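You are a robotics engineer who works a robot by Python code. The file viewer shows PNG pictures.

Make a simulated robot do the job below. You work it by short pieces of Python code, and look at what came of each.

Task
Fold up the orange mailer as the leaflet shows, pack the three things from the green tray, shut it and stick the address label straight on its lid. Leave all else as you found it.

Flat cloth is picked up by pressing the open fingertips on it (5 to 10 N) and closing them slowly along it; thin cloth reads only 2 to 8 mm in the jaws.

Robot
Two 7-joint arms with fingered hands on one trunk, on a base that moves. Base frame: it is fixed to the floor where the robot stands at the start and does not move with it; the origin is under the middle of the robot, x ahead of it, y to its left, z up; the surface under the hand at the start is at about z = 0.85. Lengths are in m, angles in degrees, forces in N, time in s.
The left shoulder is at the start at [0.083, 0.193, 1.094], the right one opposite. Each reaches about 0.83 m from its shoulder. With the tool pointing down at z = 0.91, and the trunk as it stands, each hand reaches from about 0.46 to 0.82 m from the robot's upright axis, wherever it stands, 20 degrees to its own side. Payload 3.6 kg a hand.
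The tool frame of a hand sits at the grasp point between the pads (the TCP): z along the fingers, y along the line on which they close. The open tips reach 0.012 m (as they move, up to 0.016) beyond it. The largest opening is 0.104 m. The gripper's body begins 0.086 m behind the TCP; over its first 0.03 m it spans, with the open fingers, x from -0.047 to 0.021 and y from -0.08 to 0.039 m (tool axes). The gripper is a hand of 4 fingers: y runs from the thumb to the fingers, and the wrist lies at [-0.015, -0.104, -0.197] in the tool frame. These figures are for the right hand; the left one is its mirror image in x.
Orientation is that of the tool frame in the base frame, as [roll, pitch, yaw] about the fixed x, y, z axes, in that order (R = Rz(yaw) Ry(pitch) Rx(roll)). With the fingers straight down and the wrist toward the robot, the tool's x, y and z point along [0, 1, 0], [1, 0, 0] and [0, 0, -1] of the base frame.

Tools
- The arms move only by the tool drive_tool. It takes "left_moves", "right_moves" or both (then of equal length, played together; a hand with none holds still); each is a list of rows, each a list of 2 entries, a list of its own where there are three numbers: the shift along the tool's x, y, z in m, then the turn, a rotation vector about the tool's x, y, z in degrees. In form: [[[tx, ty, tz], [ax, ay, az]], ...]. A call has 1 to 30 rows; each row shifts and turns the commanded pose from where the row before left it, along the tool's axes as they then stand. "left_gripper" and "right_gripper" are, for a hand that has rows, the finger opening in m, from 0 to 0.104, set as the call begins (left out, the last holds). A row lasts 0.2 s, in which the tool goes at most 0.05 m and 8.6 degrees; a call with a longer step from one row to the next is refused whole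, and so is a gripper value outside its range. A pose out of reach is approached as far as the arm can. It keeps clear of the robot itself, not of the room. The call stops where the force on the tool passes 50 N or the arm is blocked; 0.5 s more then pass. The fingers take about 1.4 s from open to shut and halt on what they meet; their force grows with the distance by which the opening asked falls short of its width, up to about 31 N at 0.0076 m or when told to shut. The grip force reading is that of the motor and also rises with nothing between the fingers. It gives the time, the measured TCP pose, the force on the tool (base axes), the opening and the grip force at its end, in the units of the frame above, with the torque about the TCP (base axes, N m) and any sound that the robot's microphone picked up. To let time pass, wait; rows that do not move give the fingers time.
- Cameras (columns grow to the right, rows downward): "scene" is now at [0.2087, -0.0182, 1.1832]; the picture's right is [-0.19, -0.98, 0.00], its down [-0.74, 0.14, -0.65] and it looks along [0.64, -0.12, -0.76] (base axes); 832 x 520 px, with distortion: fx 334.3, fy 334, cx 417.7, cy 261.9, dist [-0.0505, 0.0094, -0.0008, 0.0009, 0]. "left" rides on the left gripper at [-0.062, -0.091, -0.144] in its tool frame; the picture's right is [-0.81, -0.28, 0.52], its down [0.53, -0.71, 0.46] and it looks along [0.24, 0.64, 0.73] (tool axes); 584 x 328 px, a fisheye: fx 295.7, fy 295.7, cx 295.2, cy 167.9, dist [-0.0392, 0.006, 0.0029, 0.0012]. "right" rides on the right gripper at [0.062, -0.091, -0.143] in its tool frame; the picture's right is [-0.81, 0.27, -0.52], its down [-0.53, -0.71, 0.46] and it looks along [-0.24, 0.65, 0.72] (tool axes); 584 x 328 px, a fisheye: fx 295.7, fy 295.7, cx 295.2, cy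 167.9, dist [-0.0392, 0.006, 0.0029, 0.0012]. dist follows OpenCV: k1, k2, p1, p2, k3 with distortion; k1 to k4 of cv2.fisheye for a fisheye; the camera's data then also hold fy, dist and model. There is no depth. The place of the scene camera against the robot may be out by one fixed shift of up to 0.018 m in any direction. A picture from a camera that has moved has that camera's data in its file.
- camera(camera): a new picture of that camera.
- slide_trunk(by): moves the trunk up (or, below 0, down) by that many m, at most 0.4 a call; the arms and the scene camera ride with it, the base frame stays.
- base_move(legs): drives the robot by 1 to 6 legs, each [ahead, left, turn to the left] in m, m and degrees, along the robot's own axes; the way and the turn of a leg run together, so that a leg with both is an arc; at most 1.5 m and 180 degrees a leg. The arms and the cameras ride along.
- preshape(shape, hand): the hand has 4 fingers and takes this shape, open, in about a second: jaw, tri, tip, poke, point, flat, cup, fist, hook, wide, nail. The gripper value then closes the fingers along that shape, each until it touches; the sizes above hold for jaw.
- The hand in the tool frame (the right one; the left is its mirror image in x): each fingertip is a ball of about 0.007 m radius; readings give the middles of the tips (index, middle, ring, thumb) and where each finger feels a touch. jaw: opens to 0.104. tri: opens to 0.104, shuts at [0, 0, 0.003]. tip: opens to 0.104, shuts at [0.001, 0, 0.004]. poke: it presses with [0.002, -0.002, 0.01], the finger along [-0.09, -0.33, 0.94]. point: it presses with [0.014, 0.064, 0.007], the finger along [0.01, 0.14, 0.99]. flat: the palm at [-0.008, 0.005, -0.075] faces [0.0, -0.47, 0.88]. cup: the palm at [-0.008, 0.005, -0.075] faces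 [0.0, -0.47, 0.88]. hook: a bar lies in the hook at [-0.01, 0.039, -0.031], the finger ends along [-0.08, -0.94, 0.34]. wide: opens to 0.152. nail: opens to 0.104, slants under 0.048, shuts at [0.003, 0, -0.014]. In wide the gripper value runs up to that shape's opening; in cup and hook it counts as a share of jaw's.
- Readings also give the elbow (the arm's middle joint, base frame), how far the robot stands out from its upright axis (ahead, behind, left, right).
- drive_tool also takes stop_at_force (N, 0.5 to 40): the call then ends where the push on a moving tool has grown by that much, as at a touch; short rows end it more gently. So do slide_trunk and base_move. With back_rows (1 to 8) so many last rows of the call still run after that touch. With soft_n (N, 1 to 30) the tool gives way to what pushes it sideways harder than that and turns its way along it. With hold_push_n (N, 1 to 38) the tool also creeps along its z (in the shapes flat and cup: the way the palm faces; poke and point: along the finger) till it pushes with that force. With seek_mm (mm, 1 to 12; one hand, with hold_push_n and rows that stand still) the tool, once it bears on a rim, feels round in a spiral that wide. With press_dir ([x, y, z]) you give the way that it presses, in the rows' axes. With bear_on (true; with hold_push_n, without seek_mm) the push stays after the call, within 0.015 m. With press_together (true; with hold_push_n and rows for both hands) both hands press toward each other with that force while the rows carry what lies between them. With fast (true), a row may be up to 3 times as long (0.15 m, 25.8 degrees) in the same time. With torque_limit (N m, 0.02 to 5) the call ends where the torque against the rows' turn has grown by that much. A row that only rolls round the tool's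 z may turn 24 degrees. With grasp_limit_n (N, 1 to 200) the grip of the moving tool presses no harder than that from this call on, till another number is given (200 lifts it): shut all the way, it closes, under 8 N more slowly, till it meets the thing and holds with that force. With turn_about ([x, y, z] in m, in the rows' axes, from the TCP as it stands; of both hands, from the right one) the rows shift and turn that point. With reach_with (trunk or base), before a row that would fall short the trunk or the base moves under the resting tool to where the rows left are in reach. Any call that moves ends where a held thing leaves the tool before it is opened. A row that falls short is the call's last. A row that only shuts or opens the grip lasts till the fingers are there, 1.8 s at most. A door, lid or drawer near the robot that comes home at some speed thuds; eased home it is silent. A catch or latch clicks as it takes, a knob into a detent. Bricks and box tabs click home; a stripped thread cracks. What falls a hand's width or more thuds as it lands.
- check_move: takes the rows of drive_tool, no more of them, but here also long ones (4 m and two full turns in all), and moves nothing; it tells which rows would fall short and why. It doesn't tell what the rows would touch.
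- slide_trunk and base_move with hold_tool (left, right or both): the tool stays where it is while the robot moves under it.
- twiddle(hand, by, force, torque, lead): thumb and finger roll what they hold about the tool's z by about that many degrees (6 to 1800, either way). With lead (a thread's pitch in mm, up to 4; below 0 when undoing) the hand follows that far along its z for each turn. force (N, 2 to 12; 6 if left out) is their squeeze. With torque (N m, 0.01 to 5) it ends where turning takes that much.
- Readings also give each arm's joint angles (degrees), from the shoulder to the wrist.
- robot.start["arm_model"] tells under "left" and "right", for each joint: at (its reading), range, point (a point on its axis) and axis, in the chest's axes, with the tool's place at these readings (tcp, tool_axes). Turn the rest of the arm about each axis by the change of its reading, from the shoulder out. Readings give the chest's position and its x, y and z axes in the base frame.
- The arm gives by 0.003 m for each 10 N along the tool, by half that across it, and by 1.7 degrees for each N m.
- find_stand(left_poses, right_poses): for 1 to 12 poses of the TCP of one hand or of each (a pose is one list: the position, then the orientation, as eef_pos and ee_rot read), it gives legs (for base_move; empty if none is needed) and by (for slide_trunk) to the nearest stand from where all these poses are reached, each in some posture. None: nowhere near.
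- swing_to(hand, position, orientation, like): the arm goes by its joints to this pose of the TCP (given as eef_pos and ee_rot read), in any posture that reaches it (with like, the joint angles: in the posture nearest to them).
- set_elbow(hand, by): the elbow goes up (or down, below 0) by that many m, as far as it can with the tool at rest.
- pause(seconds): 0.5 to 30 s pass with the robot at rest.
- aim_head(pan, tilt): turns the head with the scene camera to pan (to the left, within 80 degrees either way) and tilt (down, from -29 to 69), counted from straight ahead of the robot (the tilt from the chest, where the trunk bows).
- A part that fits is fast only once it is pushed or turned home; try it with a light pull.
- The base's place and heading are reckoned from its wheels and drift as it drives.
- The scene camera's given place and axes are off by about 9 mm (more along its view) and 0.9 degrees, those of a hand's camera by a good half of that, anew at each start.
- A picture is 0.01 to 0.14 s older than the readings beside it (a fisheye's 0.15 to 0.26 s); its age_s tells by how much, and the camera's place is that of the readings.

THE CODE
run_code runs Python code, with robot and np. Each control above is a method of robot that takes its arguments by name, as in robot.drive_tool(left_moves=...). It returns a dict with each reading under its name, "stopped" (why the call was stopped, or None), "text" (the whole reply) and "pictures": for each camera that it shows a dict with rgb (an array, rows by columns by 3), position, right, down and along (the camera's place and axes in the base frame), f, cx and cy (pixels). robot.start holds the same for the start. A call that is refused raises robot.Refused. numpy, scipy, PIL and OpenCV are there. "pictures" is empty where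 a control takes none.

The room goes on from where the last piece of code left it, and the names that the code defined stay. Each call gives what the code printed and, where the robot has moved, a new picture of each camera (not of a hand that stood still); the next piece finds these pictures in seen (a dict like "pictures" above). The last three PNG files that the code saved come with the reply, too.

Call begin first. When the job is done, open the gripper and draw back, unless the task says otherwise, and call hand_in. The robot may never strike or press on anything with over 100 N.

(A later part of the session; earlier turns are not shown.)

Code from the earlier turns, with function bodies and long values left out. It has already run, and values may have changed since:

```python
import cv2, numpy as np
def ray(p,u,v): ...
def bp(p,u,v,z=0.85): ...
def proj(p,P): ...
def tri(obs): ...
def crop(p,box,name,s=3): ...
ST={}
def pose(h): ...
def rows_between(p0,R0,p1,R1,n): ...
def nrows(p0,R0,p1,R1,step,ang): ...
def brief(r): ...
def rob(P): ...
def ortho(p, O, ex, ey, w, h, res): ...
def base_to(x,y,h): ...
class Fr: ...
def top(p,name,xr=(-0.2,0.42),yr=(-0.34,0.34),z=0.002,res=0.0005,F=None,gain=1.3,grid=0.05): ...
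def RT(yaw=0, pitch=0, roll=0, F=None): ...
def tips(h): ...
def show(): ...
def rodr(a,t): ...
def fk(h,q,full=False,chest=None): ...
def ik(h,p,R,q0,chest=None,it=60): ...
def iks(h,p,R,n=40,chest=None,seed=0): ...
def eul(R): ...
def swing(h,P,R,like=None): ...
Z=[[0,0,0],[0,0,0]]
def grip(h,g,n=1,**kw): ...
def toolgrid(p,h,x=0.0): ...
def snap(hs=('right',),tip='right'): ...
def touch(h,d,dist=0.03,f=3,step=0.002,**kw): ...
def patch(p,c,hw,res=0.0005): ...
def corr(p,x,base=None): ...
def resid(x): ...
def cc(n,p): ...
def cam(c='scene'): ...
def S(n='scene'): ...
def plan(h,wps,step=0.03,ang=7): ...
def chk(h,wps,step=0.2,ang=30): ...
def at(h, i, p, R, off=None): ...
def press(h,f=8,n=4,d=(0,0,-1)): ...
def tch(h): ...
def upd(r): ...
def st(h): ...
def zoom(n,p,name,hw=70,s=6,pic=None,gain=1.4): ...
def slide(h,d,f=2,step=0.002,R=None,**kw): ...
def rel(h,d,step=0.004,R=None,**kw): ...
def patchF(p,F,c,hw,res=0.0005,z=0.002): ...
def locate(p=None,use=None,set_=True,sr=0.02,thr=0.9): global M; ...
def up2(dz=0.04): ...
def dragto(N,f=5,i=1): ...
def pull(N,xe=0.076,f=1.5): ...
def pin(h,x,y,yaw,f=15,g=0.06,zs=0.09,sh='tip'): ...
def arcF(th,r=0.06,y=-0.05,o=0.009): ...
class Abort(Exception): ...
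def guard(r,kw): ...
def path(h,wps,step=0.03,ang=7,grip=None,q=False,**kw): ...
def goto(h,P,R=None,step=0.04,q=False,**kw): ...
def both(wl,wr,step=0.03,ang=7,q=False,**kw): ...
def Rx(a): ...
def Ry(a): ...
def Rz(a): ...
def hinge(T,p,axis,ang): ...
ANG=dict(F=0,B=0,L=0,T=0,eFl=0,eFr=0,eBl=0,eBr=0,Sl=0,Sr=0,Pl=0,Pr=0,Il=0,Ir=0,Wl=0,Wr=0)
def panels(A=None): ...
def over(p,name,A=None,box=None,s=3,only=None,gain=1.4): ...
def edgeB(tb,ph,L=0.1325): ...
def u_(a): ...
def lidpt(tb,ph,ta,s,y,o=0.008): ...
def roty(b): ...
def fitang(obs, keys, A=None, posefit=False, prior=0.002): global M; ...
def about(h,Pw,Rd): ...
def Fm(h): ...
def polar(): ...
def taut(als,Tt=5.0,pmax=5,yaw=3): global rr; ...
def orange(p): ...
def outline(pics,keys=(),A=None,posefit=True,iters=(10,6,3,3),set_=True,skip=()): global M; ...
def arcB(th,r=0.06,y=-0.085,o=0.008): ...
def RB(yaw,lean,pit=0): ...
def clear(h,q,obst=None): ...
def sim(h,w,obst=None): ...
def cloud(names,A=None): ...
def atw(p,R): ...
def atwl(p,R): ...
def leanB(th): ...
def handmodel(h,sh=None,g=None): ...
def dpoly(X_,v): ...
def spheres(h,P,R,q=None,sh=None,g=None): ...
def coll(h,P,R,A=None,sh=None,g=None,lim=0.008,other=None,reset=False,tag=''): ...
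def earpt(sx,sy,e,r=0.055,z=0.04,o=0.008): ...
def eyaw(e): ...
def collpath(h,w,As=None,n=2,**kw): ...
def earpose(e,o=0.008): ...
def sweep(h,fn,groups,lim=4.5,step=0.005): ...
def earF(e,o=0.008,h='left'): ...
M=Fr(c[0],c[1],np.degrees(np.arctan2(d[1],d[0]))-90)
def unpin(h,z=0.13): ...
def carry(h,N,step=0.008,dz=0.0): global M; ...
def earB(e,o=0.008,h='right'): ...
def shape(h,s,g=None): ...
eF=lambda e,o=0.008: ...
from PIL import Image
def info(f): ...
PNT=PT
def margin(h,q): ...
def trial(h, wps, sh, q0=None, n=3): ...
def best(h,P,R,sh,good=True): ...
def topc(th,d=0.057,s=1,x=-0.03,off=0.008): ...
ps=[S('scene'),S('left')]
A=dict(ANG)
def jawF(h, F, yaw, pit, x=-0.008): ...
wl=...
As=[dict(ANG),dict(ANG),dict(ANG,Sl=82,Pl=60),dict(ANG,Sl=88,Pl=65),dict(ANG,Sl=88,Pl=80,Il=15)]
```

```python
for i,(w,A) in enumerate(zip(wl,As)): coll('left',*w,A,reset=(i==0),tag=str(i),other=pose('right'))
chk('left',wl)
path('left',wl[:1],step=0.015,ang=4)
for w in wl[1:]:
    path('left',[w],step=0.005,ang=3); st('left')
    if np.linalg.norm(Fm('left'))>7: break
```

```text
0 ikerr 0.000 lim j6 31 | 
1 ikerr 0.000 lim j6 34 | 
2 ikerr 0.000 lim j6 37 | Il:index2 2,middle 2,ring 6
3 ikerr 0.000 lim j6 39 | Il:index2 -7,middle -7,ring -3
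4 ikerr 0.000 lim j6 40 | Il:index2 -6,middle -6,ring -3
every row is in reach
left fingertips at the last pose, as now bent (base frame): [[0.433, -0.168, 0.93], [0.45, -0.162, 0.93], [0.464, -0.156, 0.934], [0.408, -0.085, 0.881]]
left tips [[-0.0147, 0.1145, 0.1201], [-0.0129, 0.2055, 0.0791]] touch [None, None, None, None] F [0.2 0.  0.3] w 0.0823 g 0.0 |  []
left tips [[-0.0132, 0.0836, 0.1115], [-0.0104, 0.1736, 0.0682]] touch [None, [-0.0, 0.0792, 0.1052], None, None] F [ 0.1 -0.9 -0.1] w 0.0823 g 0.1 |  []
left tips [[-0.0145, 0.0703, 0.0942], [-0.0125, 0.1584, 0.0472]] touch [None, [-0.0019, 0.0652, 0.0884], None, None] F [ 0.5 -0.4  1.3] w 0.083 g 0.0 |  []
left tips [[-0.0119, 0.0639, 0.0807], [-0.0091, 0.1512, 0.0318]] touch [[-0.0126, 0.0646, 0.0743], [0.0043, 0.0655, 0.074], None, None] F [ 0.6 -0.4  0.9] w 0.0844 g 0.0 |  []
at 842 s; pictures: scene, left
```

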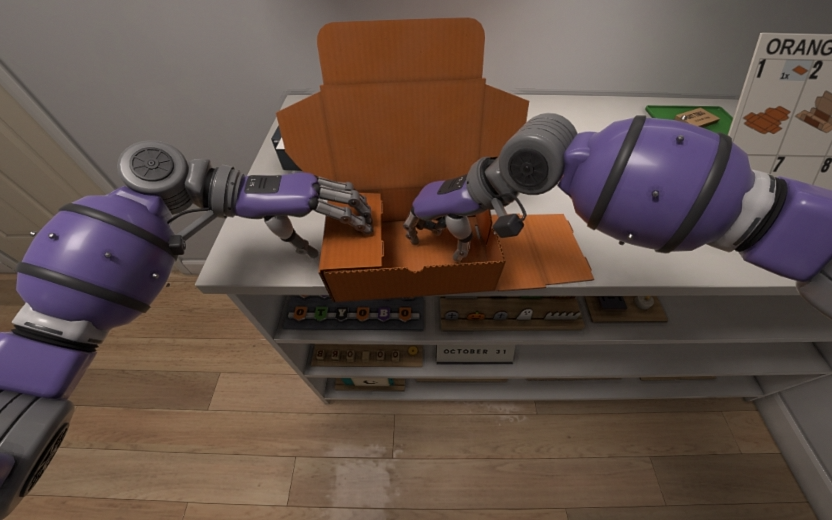

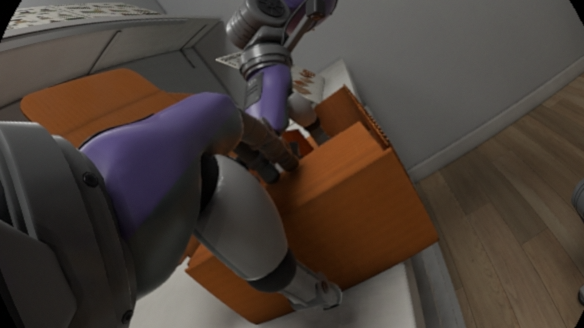

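```python
def jawFT(h,F,T,yaw,x=-0.008,zt=0.006):
    F=np.array(F);T=np.array(T); d=F-T; L_=np.linalg.norm(d); pit=np.degrees(np.arctan2(d[1],abs(d[0])))
    R=RT(yaw,pit); c=(F+T)/2
    return (M.w([x,c[0],c[1]])-R.apply([0,0,zt]),R),L_-0.015
steps=[((0.064,0.078),(0.139,0.036)),((0.065,0.070),(0.130,0.038)),((0.068,0.060),(0.128,0.038)),((0.075,0.049),(0.128,0.038)),((0.083,0.041),(0.128,0.037))]
for F_,T_ in steps:
    w,g=jawFT('left',F_,T_,-88.5)
    path('left',[w],step=0.004,ang=3,grip=float(g),grasp_limit_n=15); st('left')
    if np.linalg.norm(Fm('left'))>8 or ST['left_grip_force']>10: break
p=cam('right'); Image.fromarray(p['rgb']).resize((1168,656),Image.LANCZOS).save('r.png')
```

```text
left tips [[-0.0136, 0.0607, 0.0813], [-0.01, 0.1367, 0.0393]] touch [[-0.0136, 0.0615, 0.0757], None, None, None] F [-0.7  0.1  1.1] w 0.0785 g 4.6 |  []
left tips [[-0.0124, 0.0609, 0.0719], [-0.0094, 0.1303, 0.0392]] touch [[-0.012, 0.0621, 0.065], None, None, [-0.0082, 0.1226, 0.0395]] F [0.3 1.2 1.8] w 0.0644 g 4.9 |  []
left tips [[-0.0118, 0.0675, 0.0643], [-0.0073, 0.1296, 0.0419]] touch [[-0.0106, 0.0704, 0.0582], [0.007, 0.0684, 0.057], None, [-0.0068, 0.1228, 0.0421]] F [0.5 1.5 0.7] w 0.0519 g 4.8 |  []
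left tips [[-0.0116, 0.0736, 0.0521], [-0.0082, 0.1285, 0.0422]] touch [[-0.0118, 0.0765, 0.0475], [0.006, 0.0751, 0.0459], [0.0204, 0.0814, 0.0506], [-0.0081, 0.1224, 0.0427]] F [1.5 2.  2.1] w 0.043 g 5.1 |  []
left tips [[-0.0148, 0.0791, 0.0437], [-0.0107, 0.1282, 0.0408]] touch [[-0.015, 0.0838, 0.0401], [0.0014, 0.0837, 0.0405], [0.0182, 0.0865, 0.0442], [-0.0111, 0.1226, 0.0421]] F [2.3 4.1 3.7] w 0.0366 g 10.0 |  []
at 847 s; pictures: scene, left, r.png
```

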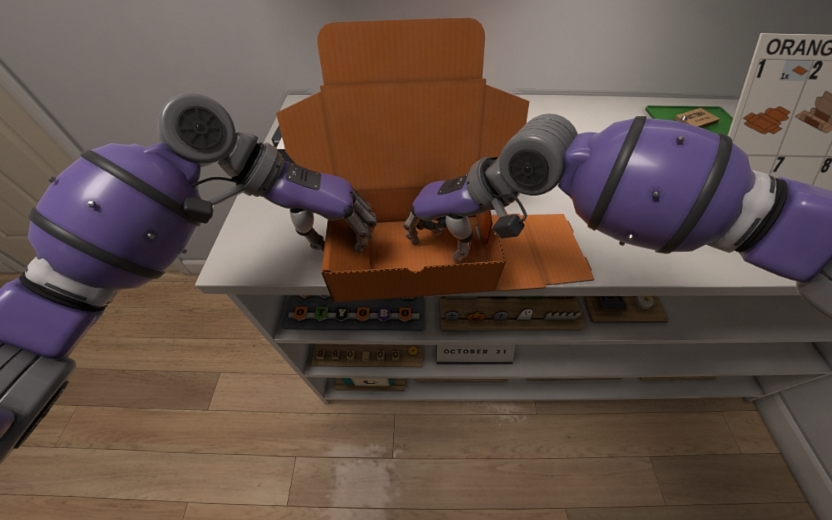

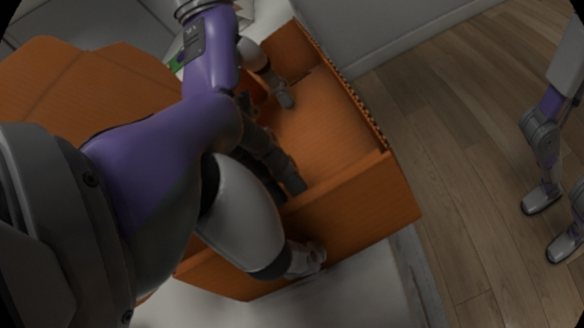

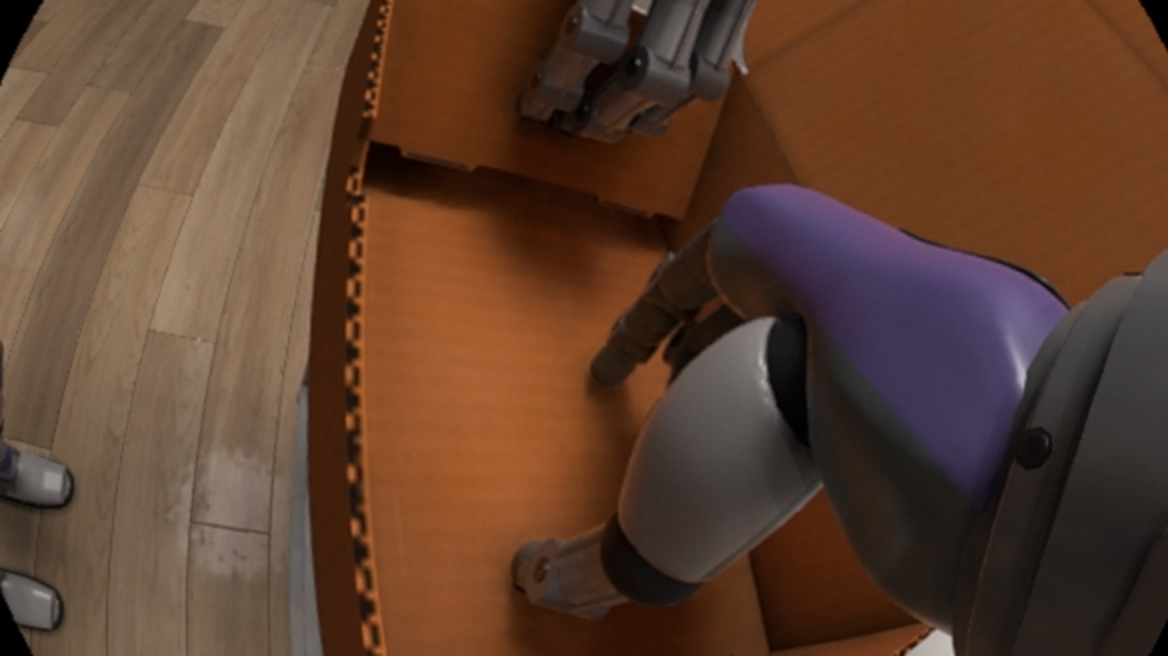

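```python
steps=[((0.089,0.039),(0.128,0.038)),((0.095,0.037),(0.128,0.037))]
for F_,T_ in steps:
    w,g=jawFT('left',F_,T_,-88.5)
    path('left',[w,w,w],step=0.004,ang=3,grip=float(g),grasp_limit_n=22); st('left')
    if np.linalg.norm(Fm('left'))>12: break
print(ST['text'][:600])
p=cam('right'); Image.fromarray(p['rgb']).resize((1168,656),Image.LANCZOS).save('r.png')
```

```text
left tips [[-0.0131, 0.0891, 0.0407], [-0.0096, 0.1278, 0.0394]] touch [[-0.0129, 0.0948, 0.0385], [0.0035, 0.0954, 0.0378], None, [-0.0089, 0.1218, 0.0399]] F [-0.5  8.4  3.7] w 0.0261 g 4.3 |  []
left tips [[-0.0141, 0.0963, 0.0403], [-0.0101, 0.1269, 0.0415]] touch [[-0.0139, 0.1009, 0.0395], [0.004, 0.1004, 0.0377], [0.0189, 0.1009, 0.0422], [-0.0093, 0.1228, 0.0414]] F [0.3 5.1 2.6] w 0.0222 g 17.9 |  []
time: 850.1
left_eef_pos: [0.4226, -0.1204, 0.8932]
left_ee_rot: [-179.9, 0.0, 20.6]
left_wrist_force: [-0.8, 4.2, 2.3]
left_mean force: [-1.36, 4.92, 2.58]
left_moment: [-0.01, -0.02, -0.09]
left_gripper_width: 0.0222
left_grip_force: 17.9
left_shape: jaw
left_fingertips: [[-0.0063, 0.016, 0.0029], [0.0113, 0.018, 0.0024], [0.027, 0.0168, -0.001], [-0.0014, -0.0144, 0.0017]]
left_touch: [[-0.006, 0.0114, 0.0037], [0.0119, 0.0125, 0.0055], [0.0268, 0.0124, 0.001], [-0.0008, -0.0103, 0.0018]]
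left_joint angles: [66.9, 35.2, -36.4, 93.3, -100.7, 83.8, 132.0]
left_elbow: [0.1285, 0.0495, 1.0197]
at 850 s; pictures: scene, left, r.png
```

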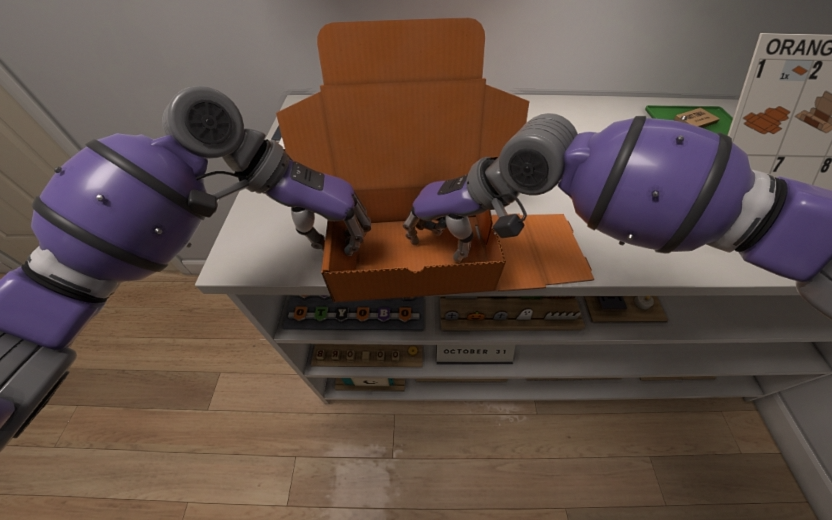

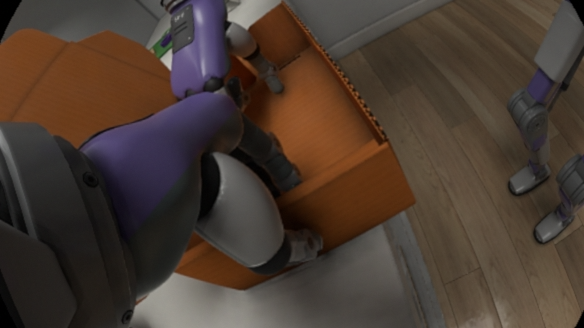

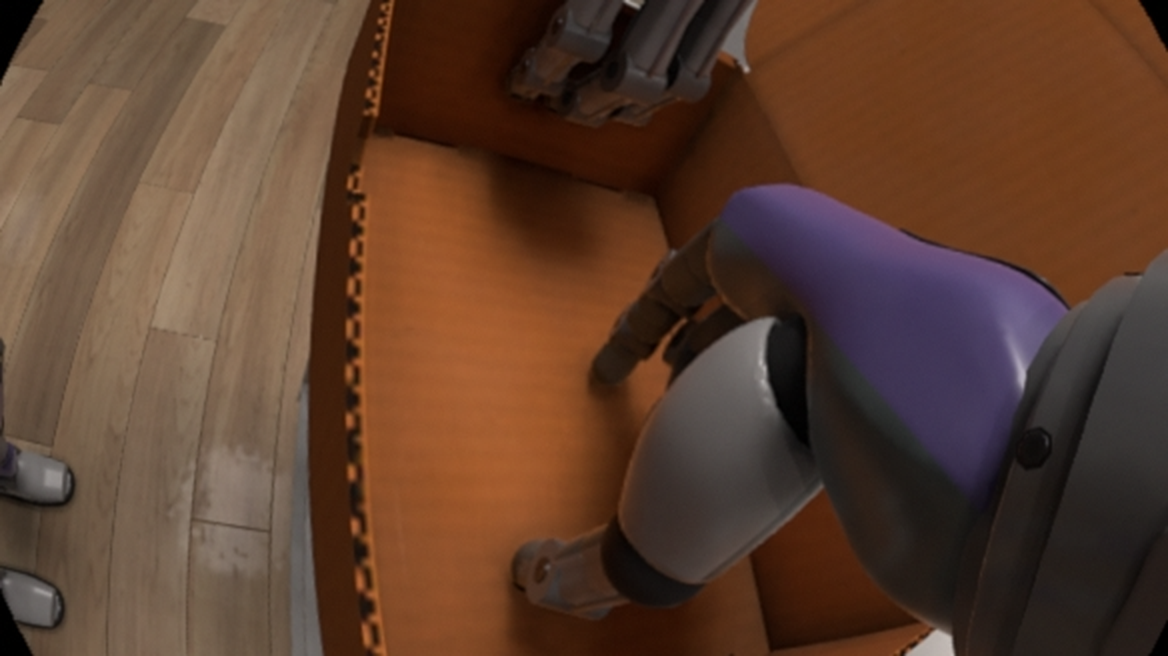

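```python
steps=[((0.100,0.036),(0.128,0.036)),((0.105,0.036),(0.127,0.036))]
for F_,T_ in steps:
    w,g=jawFT('left',F_,T_,-88.5)
    path('left',[w,w,w,w],step=0.004,ang=3,grip=float(g),grasp_limit_n=30); st('left')
    print([l for l in ST['text'].split('\n') if 'sound' in l or 'click' in l])
    if np.linalg.norm(Fm('left'))>14: break
p=cam('right'); Image.fromarray(p['rgb']).resize((1168,656),Image.LANCZOS).save('r.png')
```

```text
left tips [[-0.0146, 0.0957, 0.0413], [-0.0102, 0.1261, 0.0414]] touch [[-0.0145, 0.0994, 0.04], [0.0031, 0.0995, 0.0386], [0.0188, 0.1009, 0.0427], [-0.0105, 0.1217, 0.0418]] F [0.2 5.3 5.3] w 0.0192 g 25.6 |  []
[]
left tips [[-0.0144, 0.098, 0.0395], [-0.0093, 0.1274, 0.0399]] touch [[-0.0139, 0.1013, 0.0386], [0.0028, 0.1009, 0.0358], [0.0188, 0.103, 0.0408], [-0.009, 0.1223, 0.0397]] F [-1.2 -0.8  6.2] w 0.0192 g 30.0 |  []
[]
at 853 s; pictures: scene, left, r.png
```

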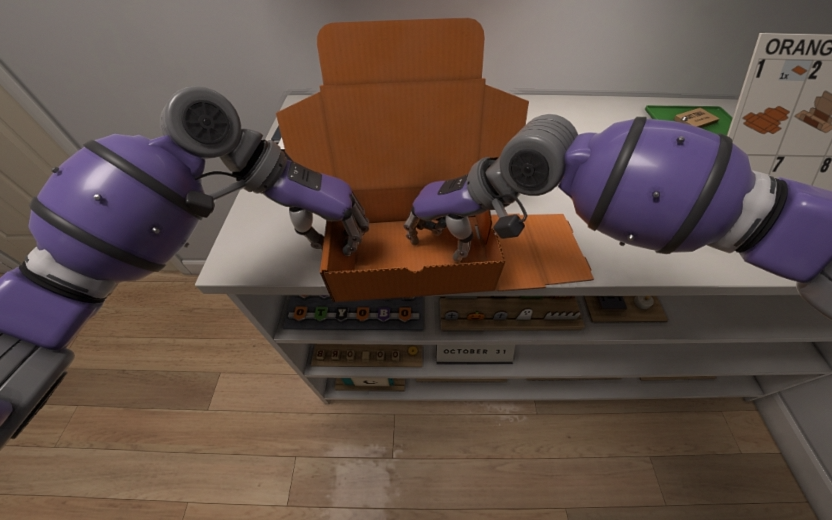

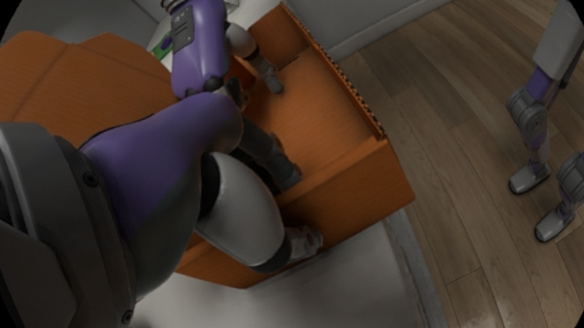

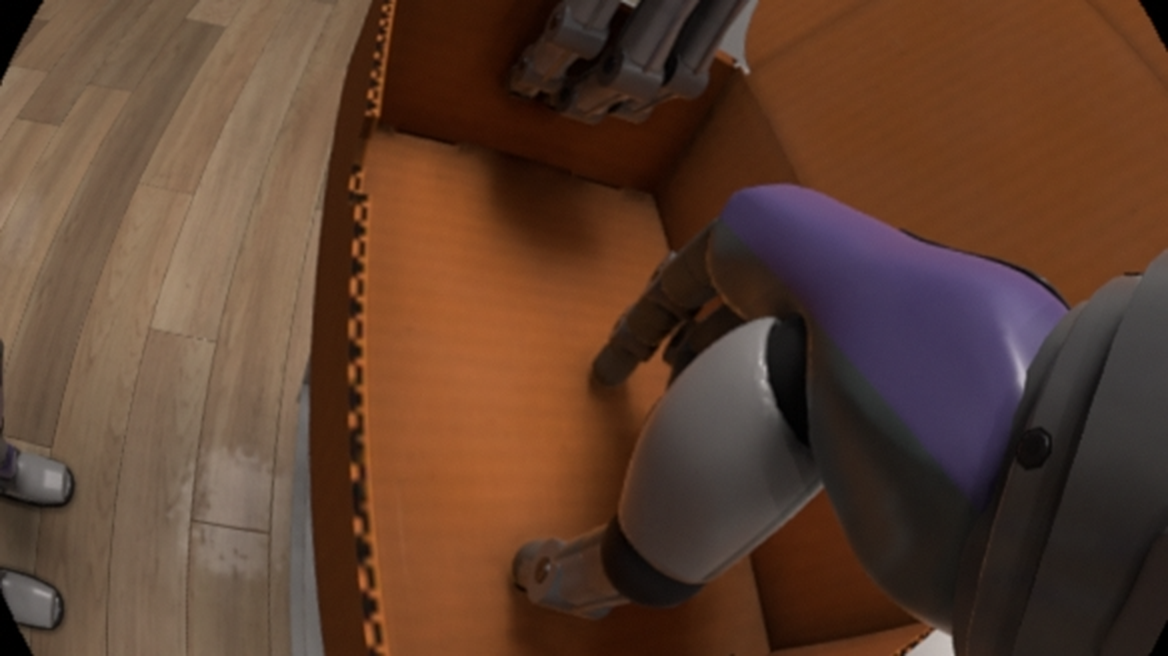

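```python
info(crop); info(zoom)
pl=S('left'); ps_=S('scene'); pr=cam('right')
def cz(p,box,s,name,gain=1.6):
    im=Image.fromarray(np.clip(p['rgb'].astype(float)*gain,0,255).astype(np.uint8)).crop(box)
    im.resize((im.width*s,im.height*s),Image.BICUBIC).save(name)
cz(pl,(320,110,430,230),9,'a.png',1.9)
cz(ps_,(305,200,385,305),10,'b.png',1.9)
cz(pr,(170,0,390,130),6,'c.png',2.2)
```

```text
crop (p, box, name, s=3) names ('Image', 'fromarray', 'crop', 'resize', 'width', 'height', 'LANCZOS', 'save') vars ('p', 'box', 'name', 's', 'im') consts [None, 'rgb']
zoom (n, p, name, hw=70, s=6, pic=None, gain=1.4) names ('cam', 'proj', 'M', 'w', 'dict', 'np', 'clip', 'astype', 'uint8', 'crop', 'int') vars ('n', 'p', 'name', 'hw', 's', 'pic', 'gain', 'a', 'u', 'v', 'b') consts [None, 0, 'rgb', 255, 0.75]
at 853 s; pictures: a.png, b.png, c.png
```

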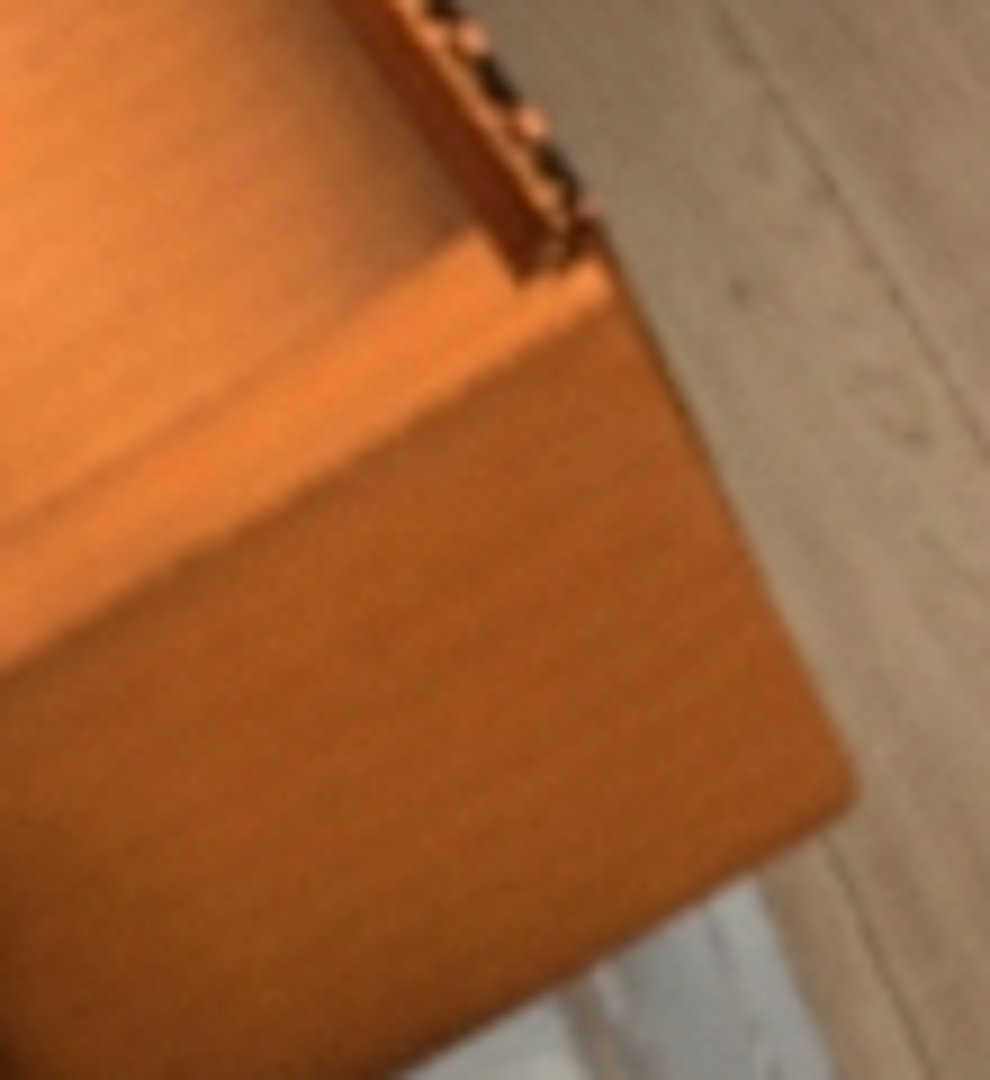

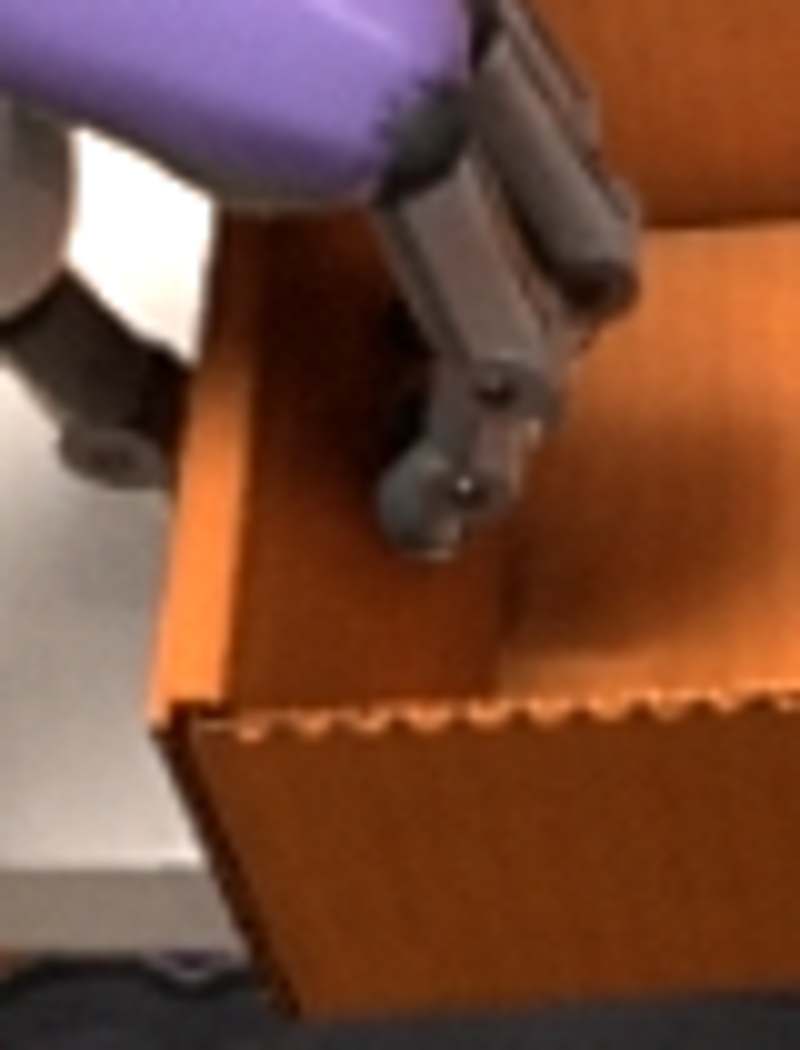

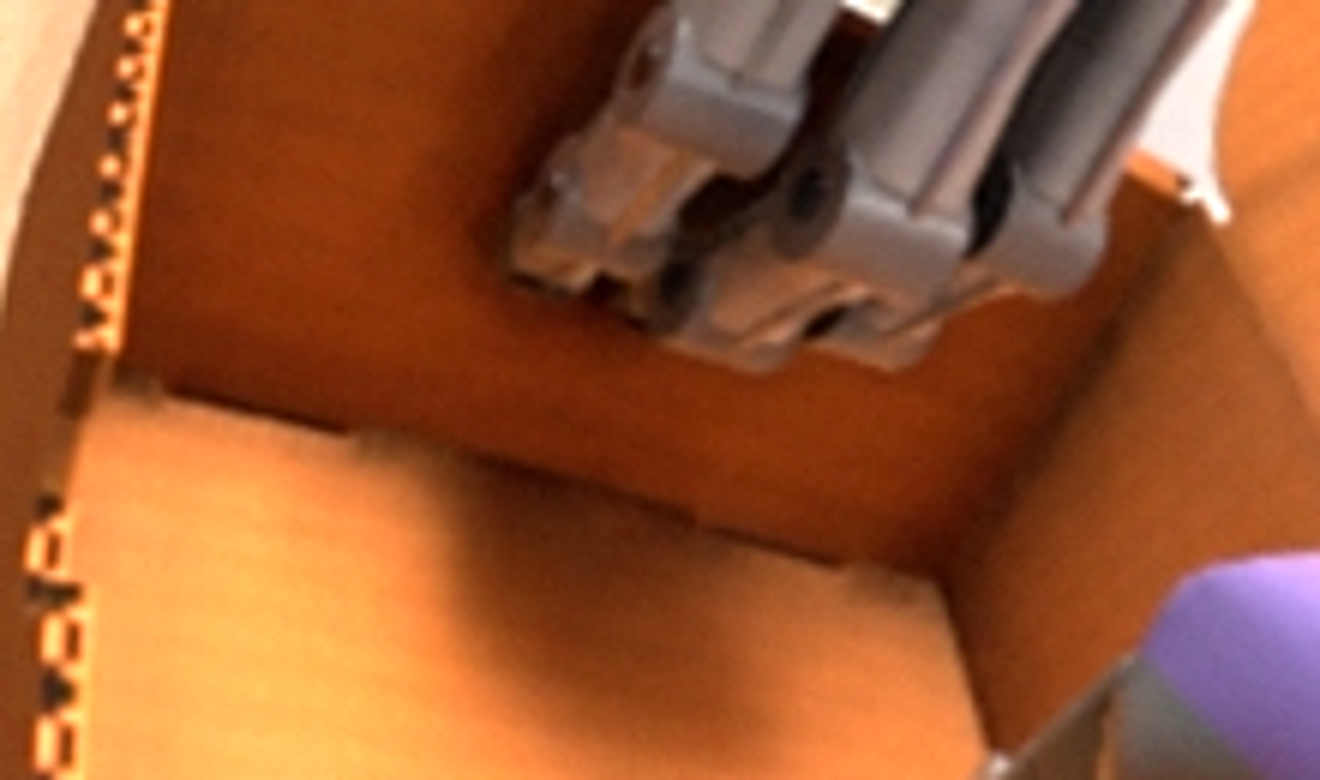

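```python
for u,v in [(170+165/6,392/6),(170+345/6,437/6),(170+700/6,530/6),(170+840/6,572/6)]:
    print(M.l(bp(pr,u,v,0.852)))
for k in range(3):
    p0,R0=pose('left')
    r=upd(robot.drive_tool(left_moves=[[[0,0,-0.0012],[0,0,0]],Z,Z],left_gripper=0.0,grasp_limit_n=200)); st('left')
    print([l for l in ST['text'].split('\n') if 'sound' in l or 'click' in l])
    if Fm('left')[2]<-7 or ST['left_gripper_width']<0.012: break
st('right')
```

```text
[-0.0533  0.0943  0.002 ]
[-0.027   0.0937  0.002 ]
[0.0305 0.0938 0.002 ]
[0.0566 0.0935 0.002 ]
left tips [[-0.0151, 0.0991, 0.0395], [-0.0096, 0.1277, 0.0401]] touch [[-0.0149, 0.1025, 0.0386], [0.0043, 0.102, 0.0358], [0.0204, 0.1023, 0.0424], [-0.0091, 0.1237, 0.0403]] F [ 0.4 -0.9  4.6] w 0.0187 g 30.8 |  []
[]
left tips [[-0.015, 0.0993, 0.0395], [-0.0094, 0.1279, 0.0403]] touch [[-0.0137, 0.1028, 0.0389], [0.003, 0.1018, 0.0373], [0.02, 0.103, 0.0421], [-0.0099, 0.1225, 0.0395]] F [-0.7 -1.   2.8] w 0.0187 g 31.9 |  []
[]
left tips [[-0.0155, 0.0993, 0.0392], [-0.0101, 0.1265, 0.0397]] touch [[-0.0147, 0.1034, 0.0379], [0.0032, 0.103, 0.0381], [0.0191, 0.1046, 0.0426], [-0.01, 0.123, 0.0403]] F [-1.3  1.6  0.7] w 0.0181 g 31.1 |  []
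[]
right tips [[0.0208, -0.0072, 0.0106], [-0.0177, -0.0702, 0.0108]] touch [[0.0195, -0.002, 0.0035], None, None, [-0.0228, -0.0708, 0.0032]] F [ 1.6  0.  25.3] w 0.0607 g 0.0 |  []
at 855 s; pictures: scene
```

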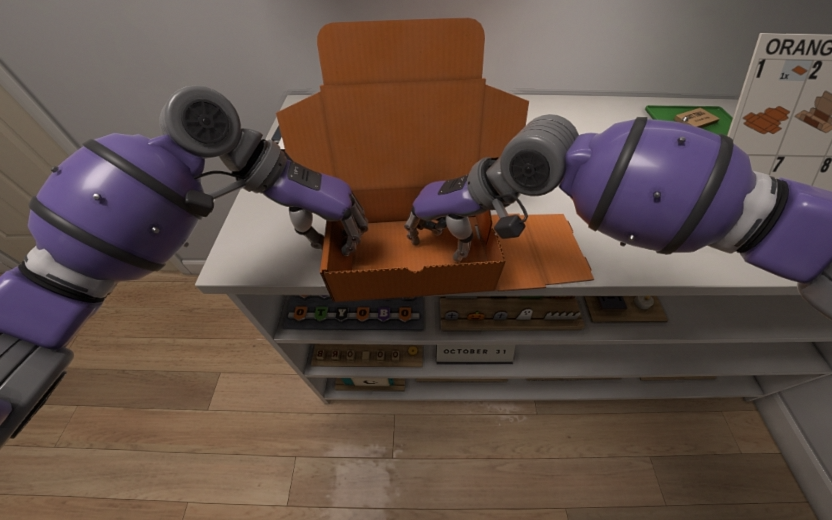

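```python
A=dict(ANG,Sl=89.5,Pl=100,Il=65)
for zz,g,yy in [(0.021,0.032,0.106),(0.021,0.02,0.111),(0.021,0.010,0.1155)]:
    coll('left',M.w([-0.008,yy,zz]),RT(-88.5,0),A,g=g,reset=True,other=pose('right'))
path('left',[(M.w([-0.008,0.107,0.043]),RT(-88.5,0))]*3,step=0.003,grip=0.032); st('left')
path('left',[(M.w([-0.008,0.106,0.030]),RT(-88.5,0))],step=0.003); st('left')
path('left',[(M.w([-0.008,0.106,0.021]),RT(-88.5,0))],step=0.002); st('left')
```

```text
ikerr 0.000 lim j6 33 | eFl:thumb 6,thumb2 0 ; Sl:thumb 5,thumb2 2 ; Pl:thumb 5 ; Il:index2 5,middle 4,ring 5
 ikerr 0.000 lim j6 33 | eFl:thumb 6,thumb2 -1 ; Sl:thumb 7,thumb2 1 ; Pl:thumb 8 ; Il:index 6,index2 -6,middle -7,ring -6
 ikerr 0.000 lim j6 33 | eFl:thumb 5,thumb2 -1 ; eBl:middle 3,ring 3 ; Sl:thumb 7,thumb2 0,middle 8,ring 7 ; Il:index -4,index2 -6,middle -6,ring -6
left tips [[-0.0118, 0.0844, 0.0388], [-0.0071, 0.1315, 0.0397]] touch [None, None, None, None] F [-0.5  0.7 -0.1] w 0.0326 g 0.0 |  []
left tips [[-0.0131, 0.0842, 0.0285], [-0.0084, 0.1313, 0.0294]] touch [None, None, None, None] F [-0.7 -0.2 -0.3] w 0.0327 g 0.1 |  []
left tips [[-0.0142, 0.0824, 0.0153], [-0.009, 0.1294, 0.0162]] touch [None, None, None, None] F [ 0.   0.6 -0.1] w 0.0308 g 0.1 |  []
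at 861 s; pictures: scene, left
```

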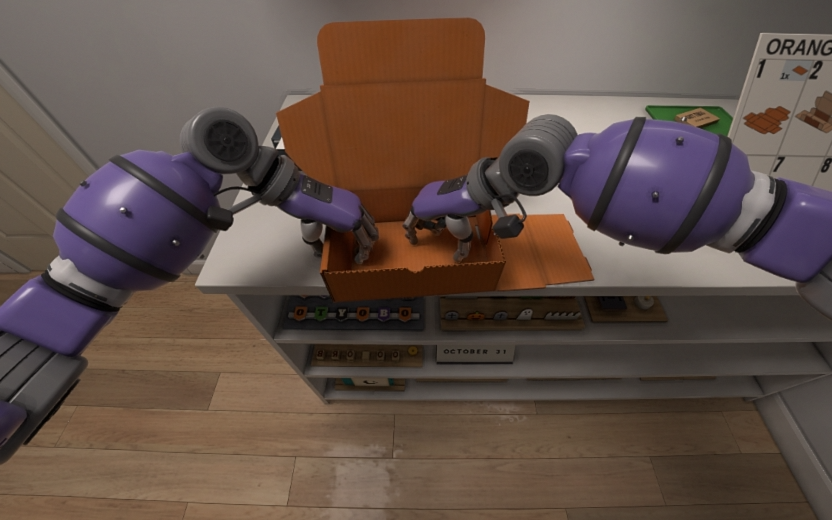

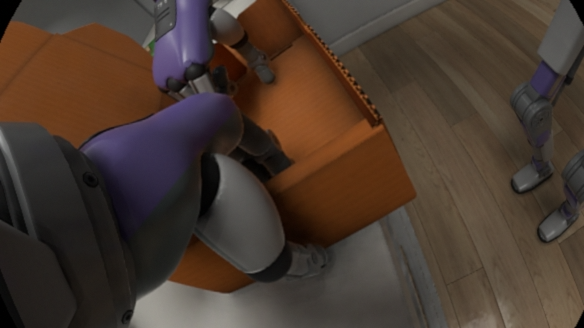

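```python
def snd(): return [l for l in ST['text'].split('\n') if 'sound' in l or 'click' in l or 'heard' in l]
for yy,g in [(0.109,0.024),(0.1125,0.014),(0.1155,0.0)]:
    path('left',[(M.w([-0.008,yy,0.0215]),RT(-88.5,0))]*4,step=0.002,grip=g); st('left'); print(snd())
    if np.linalg.norm(Fm('left'))>16: break
p=cam('right'); cz(p,(170,0,390,130),6,'c.png',2.2)
```

```text
left tips [[-0.0132, 0.0917, 0.0183], [-0.0077, 0.1273, 0.019]] touch [None, None, [0.0207, 0.0994, 0.0197], [-0.0077, 0.1221, 0.0187]] F [ 0.   2.2 -0.5] w 0.0247 g 4.2 |  []
[]
SOUND heard click, click
left tips [[-0.0132, 0.1009, 0.0173], [-0.0081, 0.1263, 0.0172]] touch [None, None, None, [-0.0077, 0.1201, 0.0176]] F [-0.1  7.4 -1.2] w 0.0164 g 0.0 |  [('heard', 'click, click')]
['heard: click, click']
SOUND heard click, click
left tips [[-0.0145, 0.1072, 0.0203], [-0.0079, 0.1248, 0.0222]] touch [[-0.0151, 0.1106, 0.02], [0.0041, 0.1114, 0.0204], [0.0207, 0.1104, 0.0249], [-0.0079, 0.1203, 0.0229]] F [ 0.2 -2.3  0.2] w 0.0005 g 30.8 |  [('heard', 'click, click')]
['heard: click, click']
at 866 s; pictures: scene, left, c.png
```

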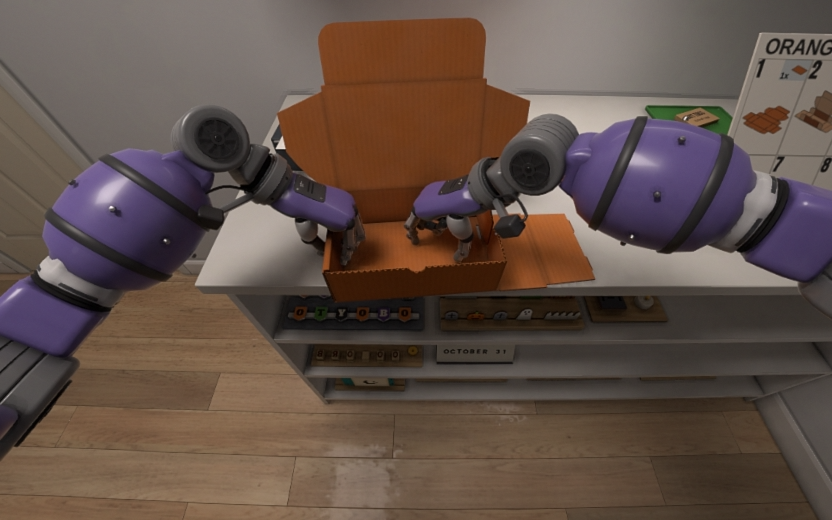

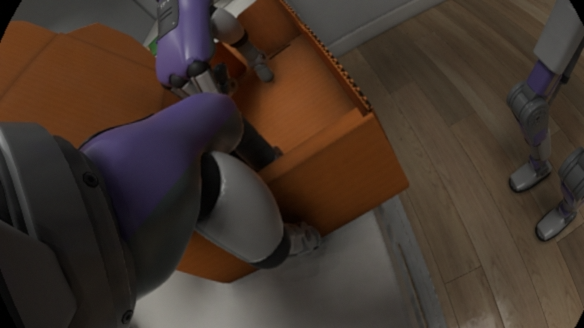

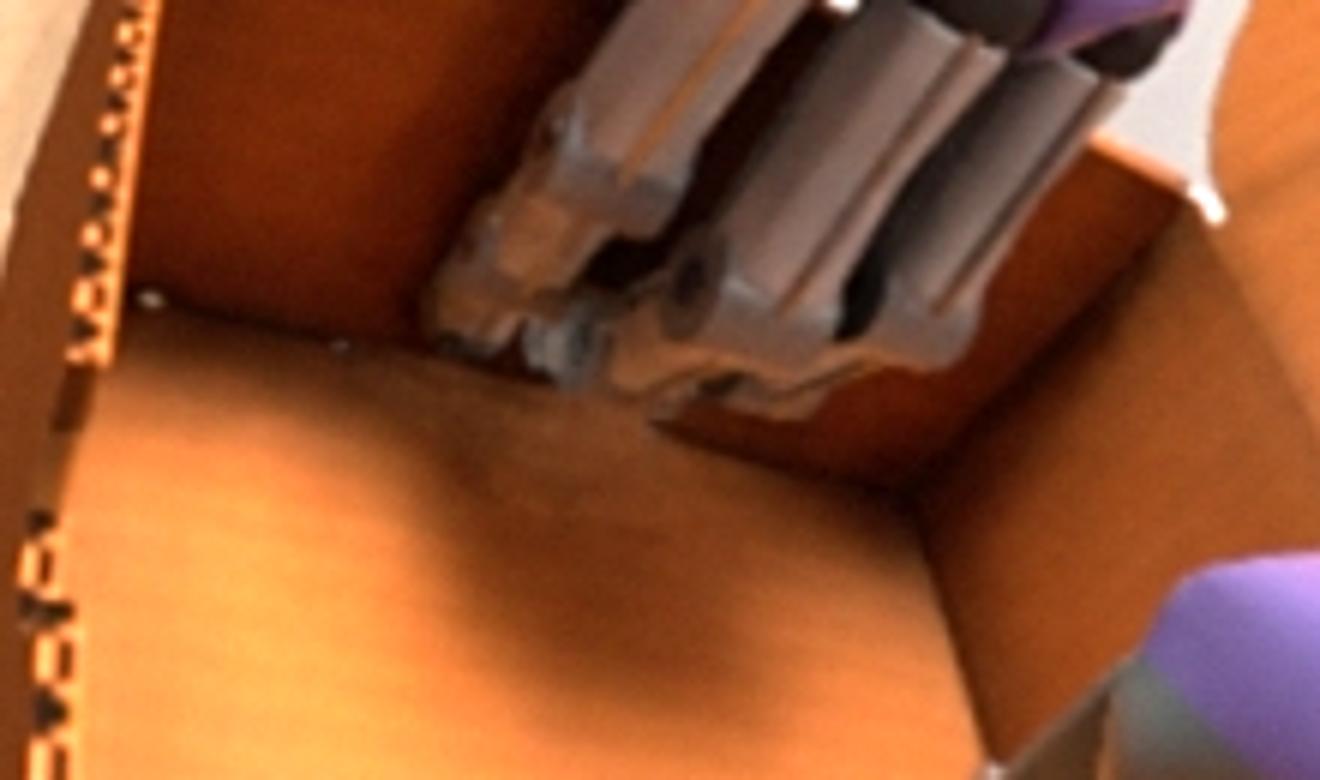

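```python
grip('left',0.03,3); st('left'); print(snd())
p=cam('right'); cz(p,(170,0,390,130),5,'c.png',2.2)
ANG.update(Sl=90,Pl=90,Il=90)
unpin('right',0.13)
path('right',[(M.w([-0.05,-0.16,0.16]),RT(60))])
p=cam('scene'); outline([p],keys=('B','L')); over(p,'o.png')
```

```text
left tips [[-0.0122, 0.0923, 0.0195], [-0.0079, 0.1372, 0.0208]] touch [None, None, None, None] F [-0.6 -0.9 -0.4] w 0.0299 g 0.0 |  []
[]
{'B': 85.5, 'L': -10.4} pose [-0.4 -2.1 -0. ] n [192] med 0.45
box (251, 0, 619, 327) scale 3
at 872 s; pictures: scene, right, left, c.png, o.png
```

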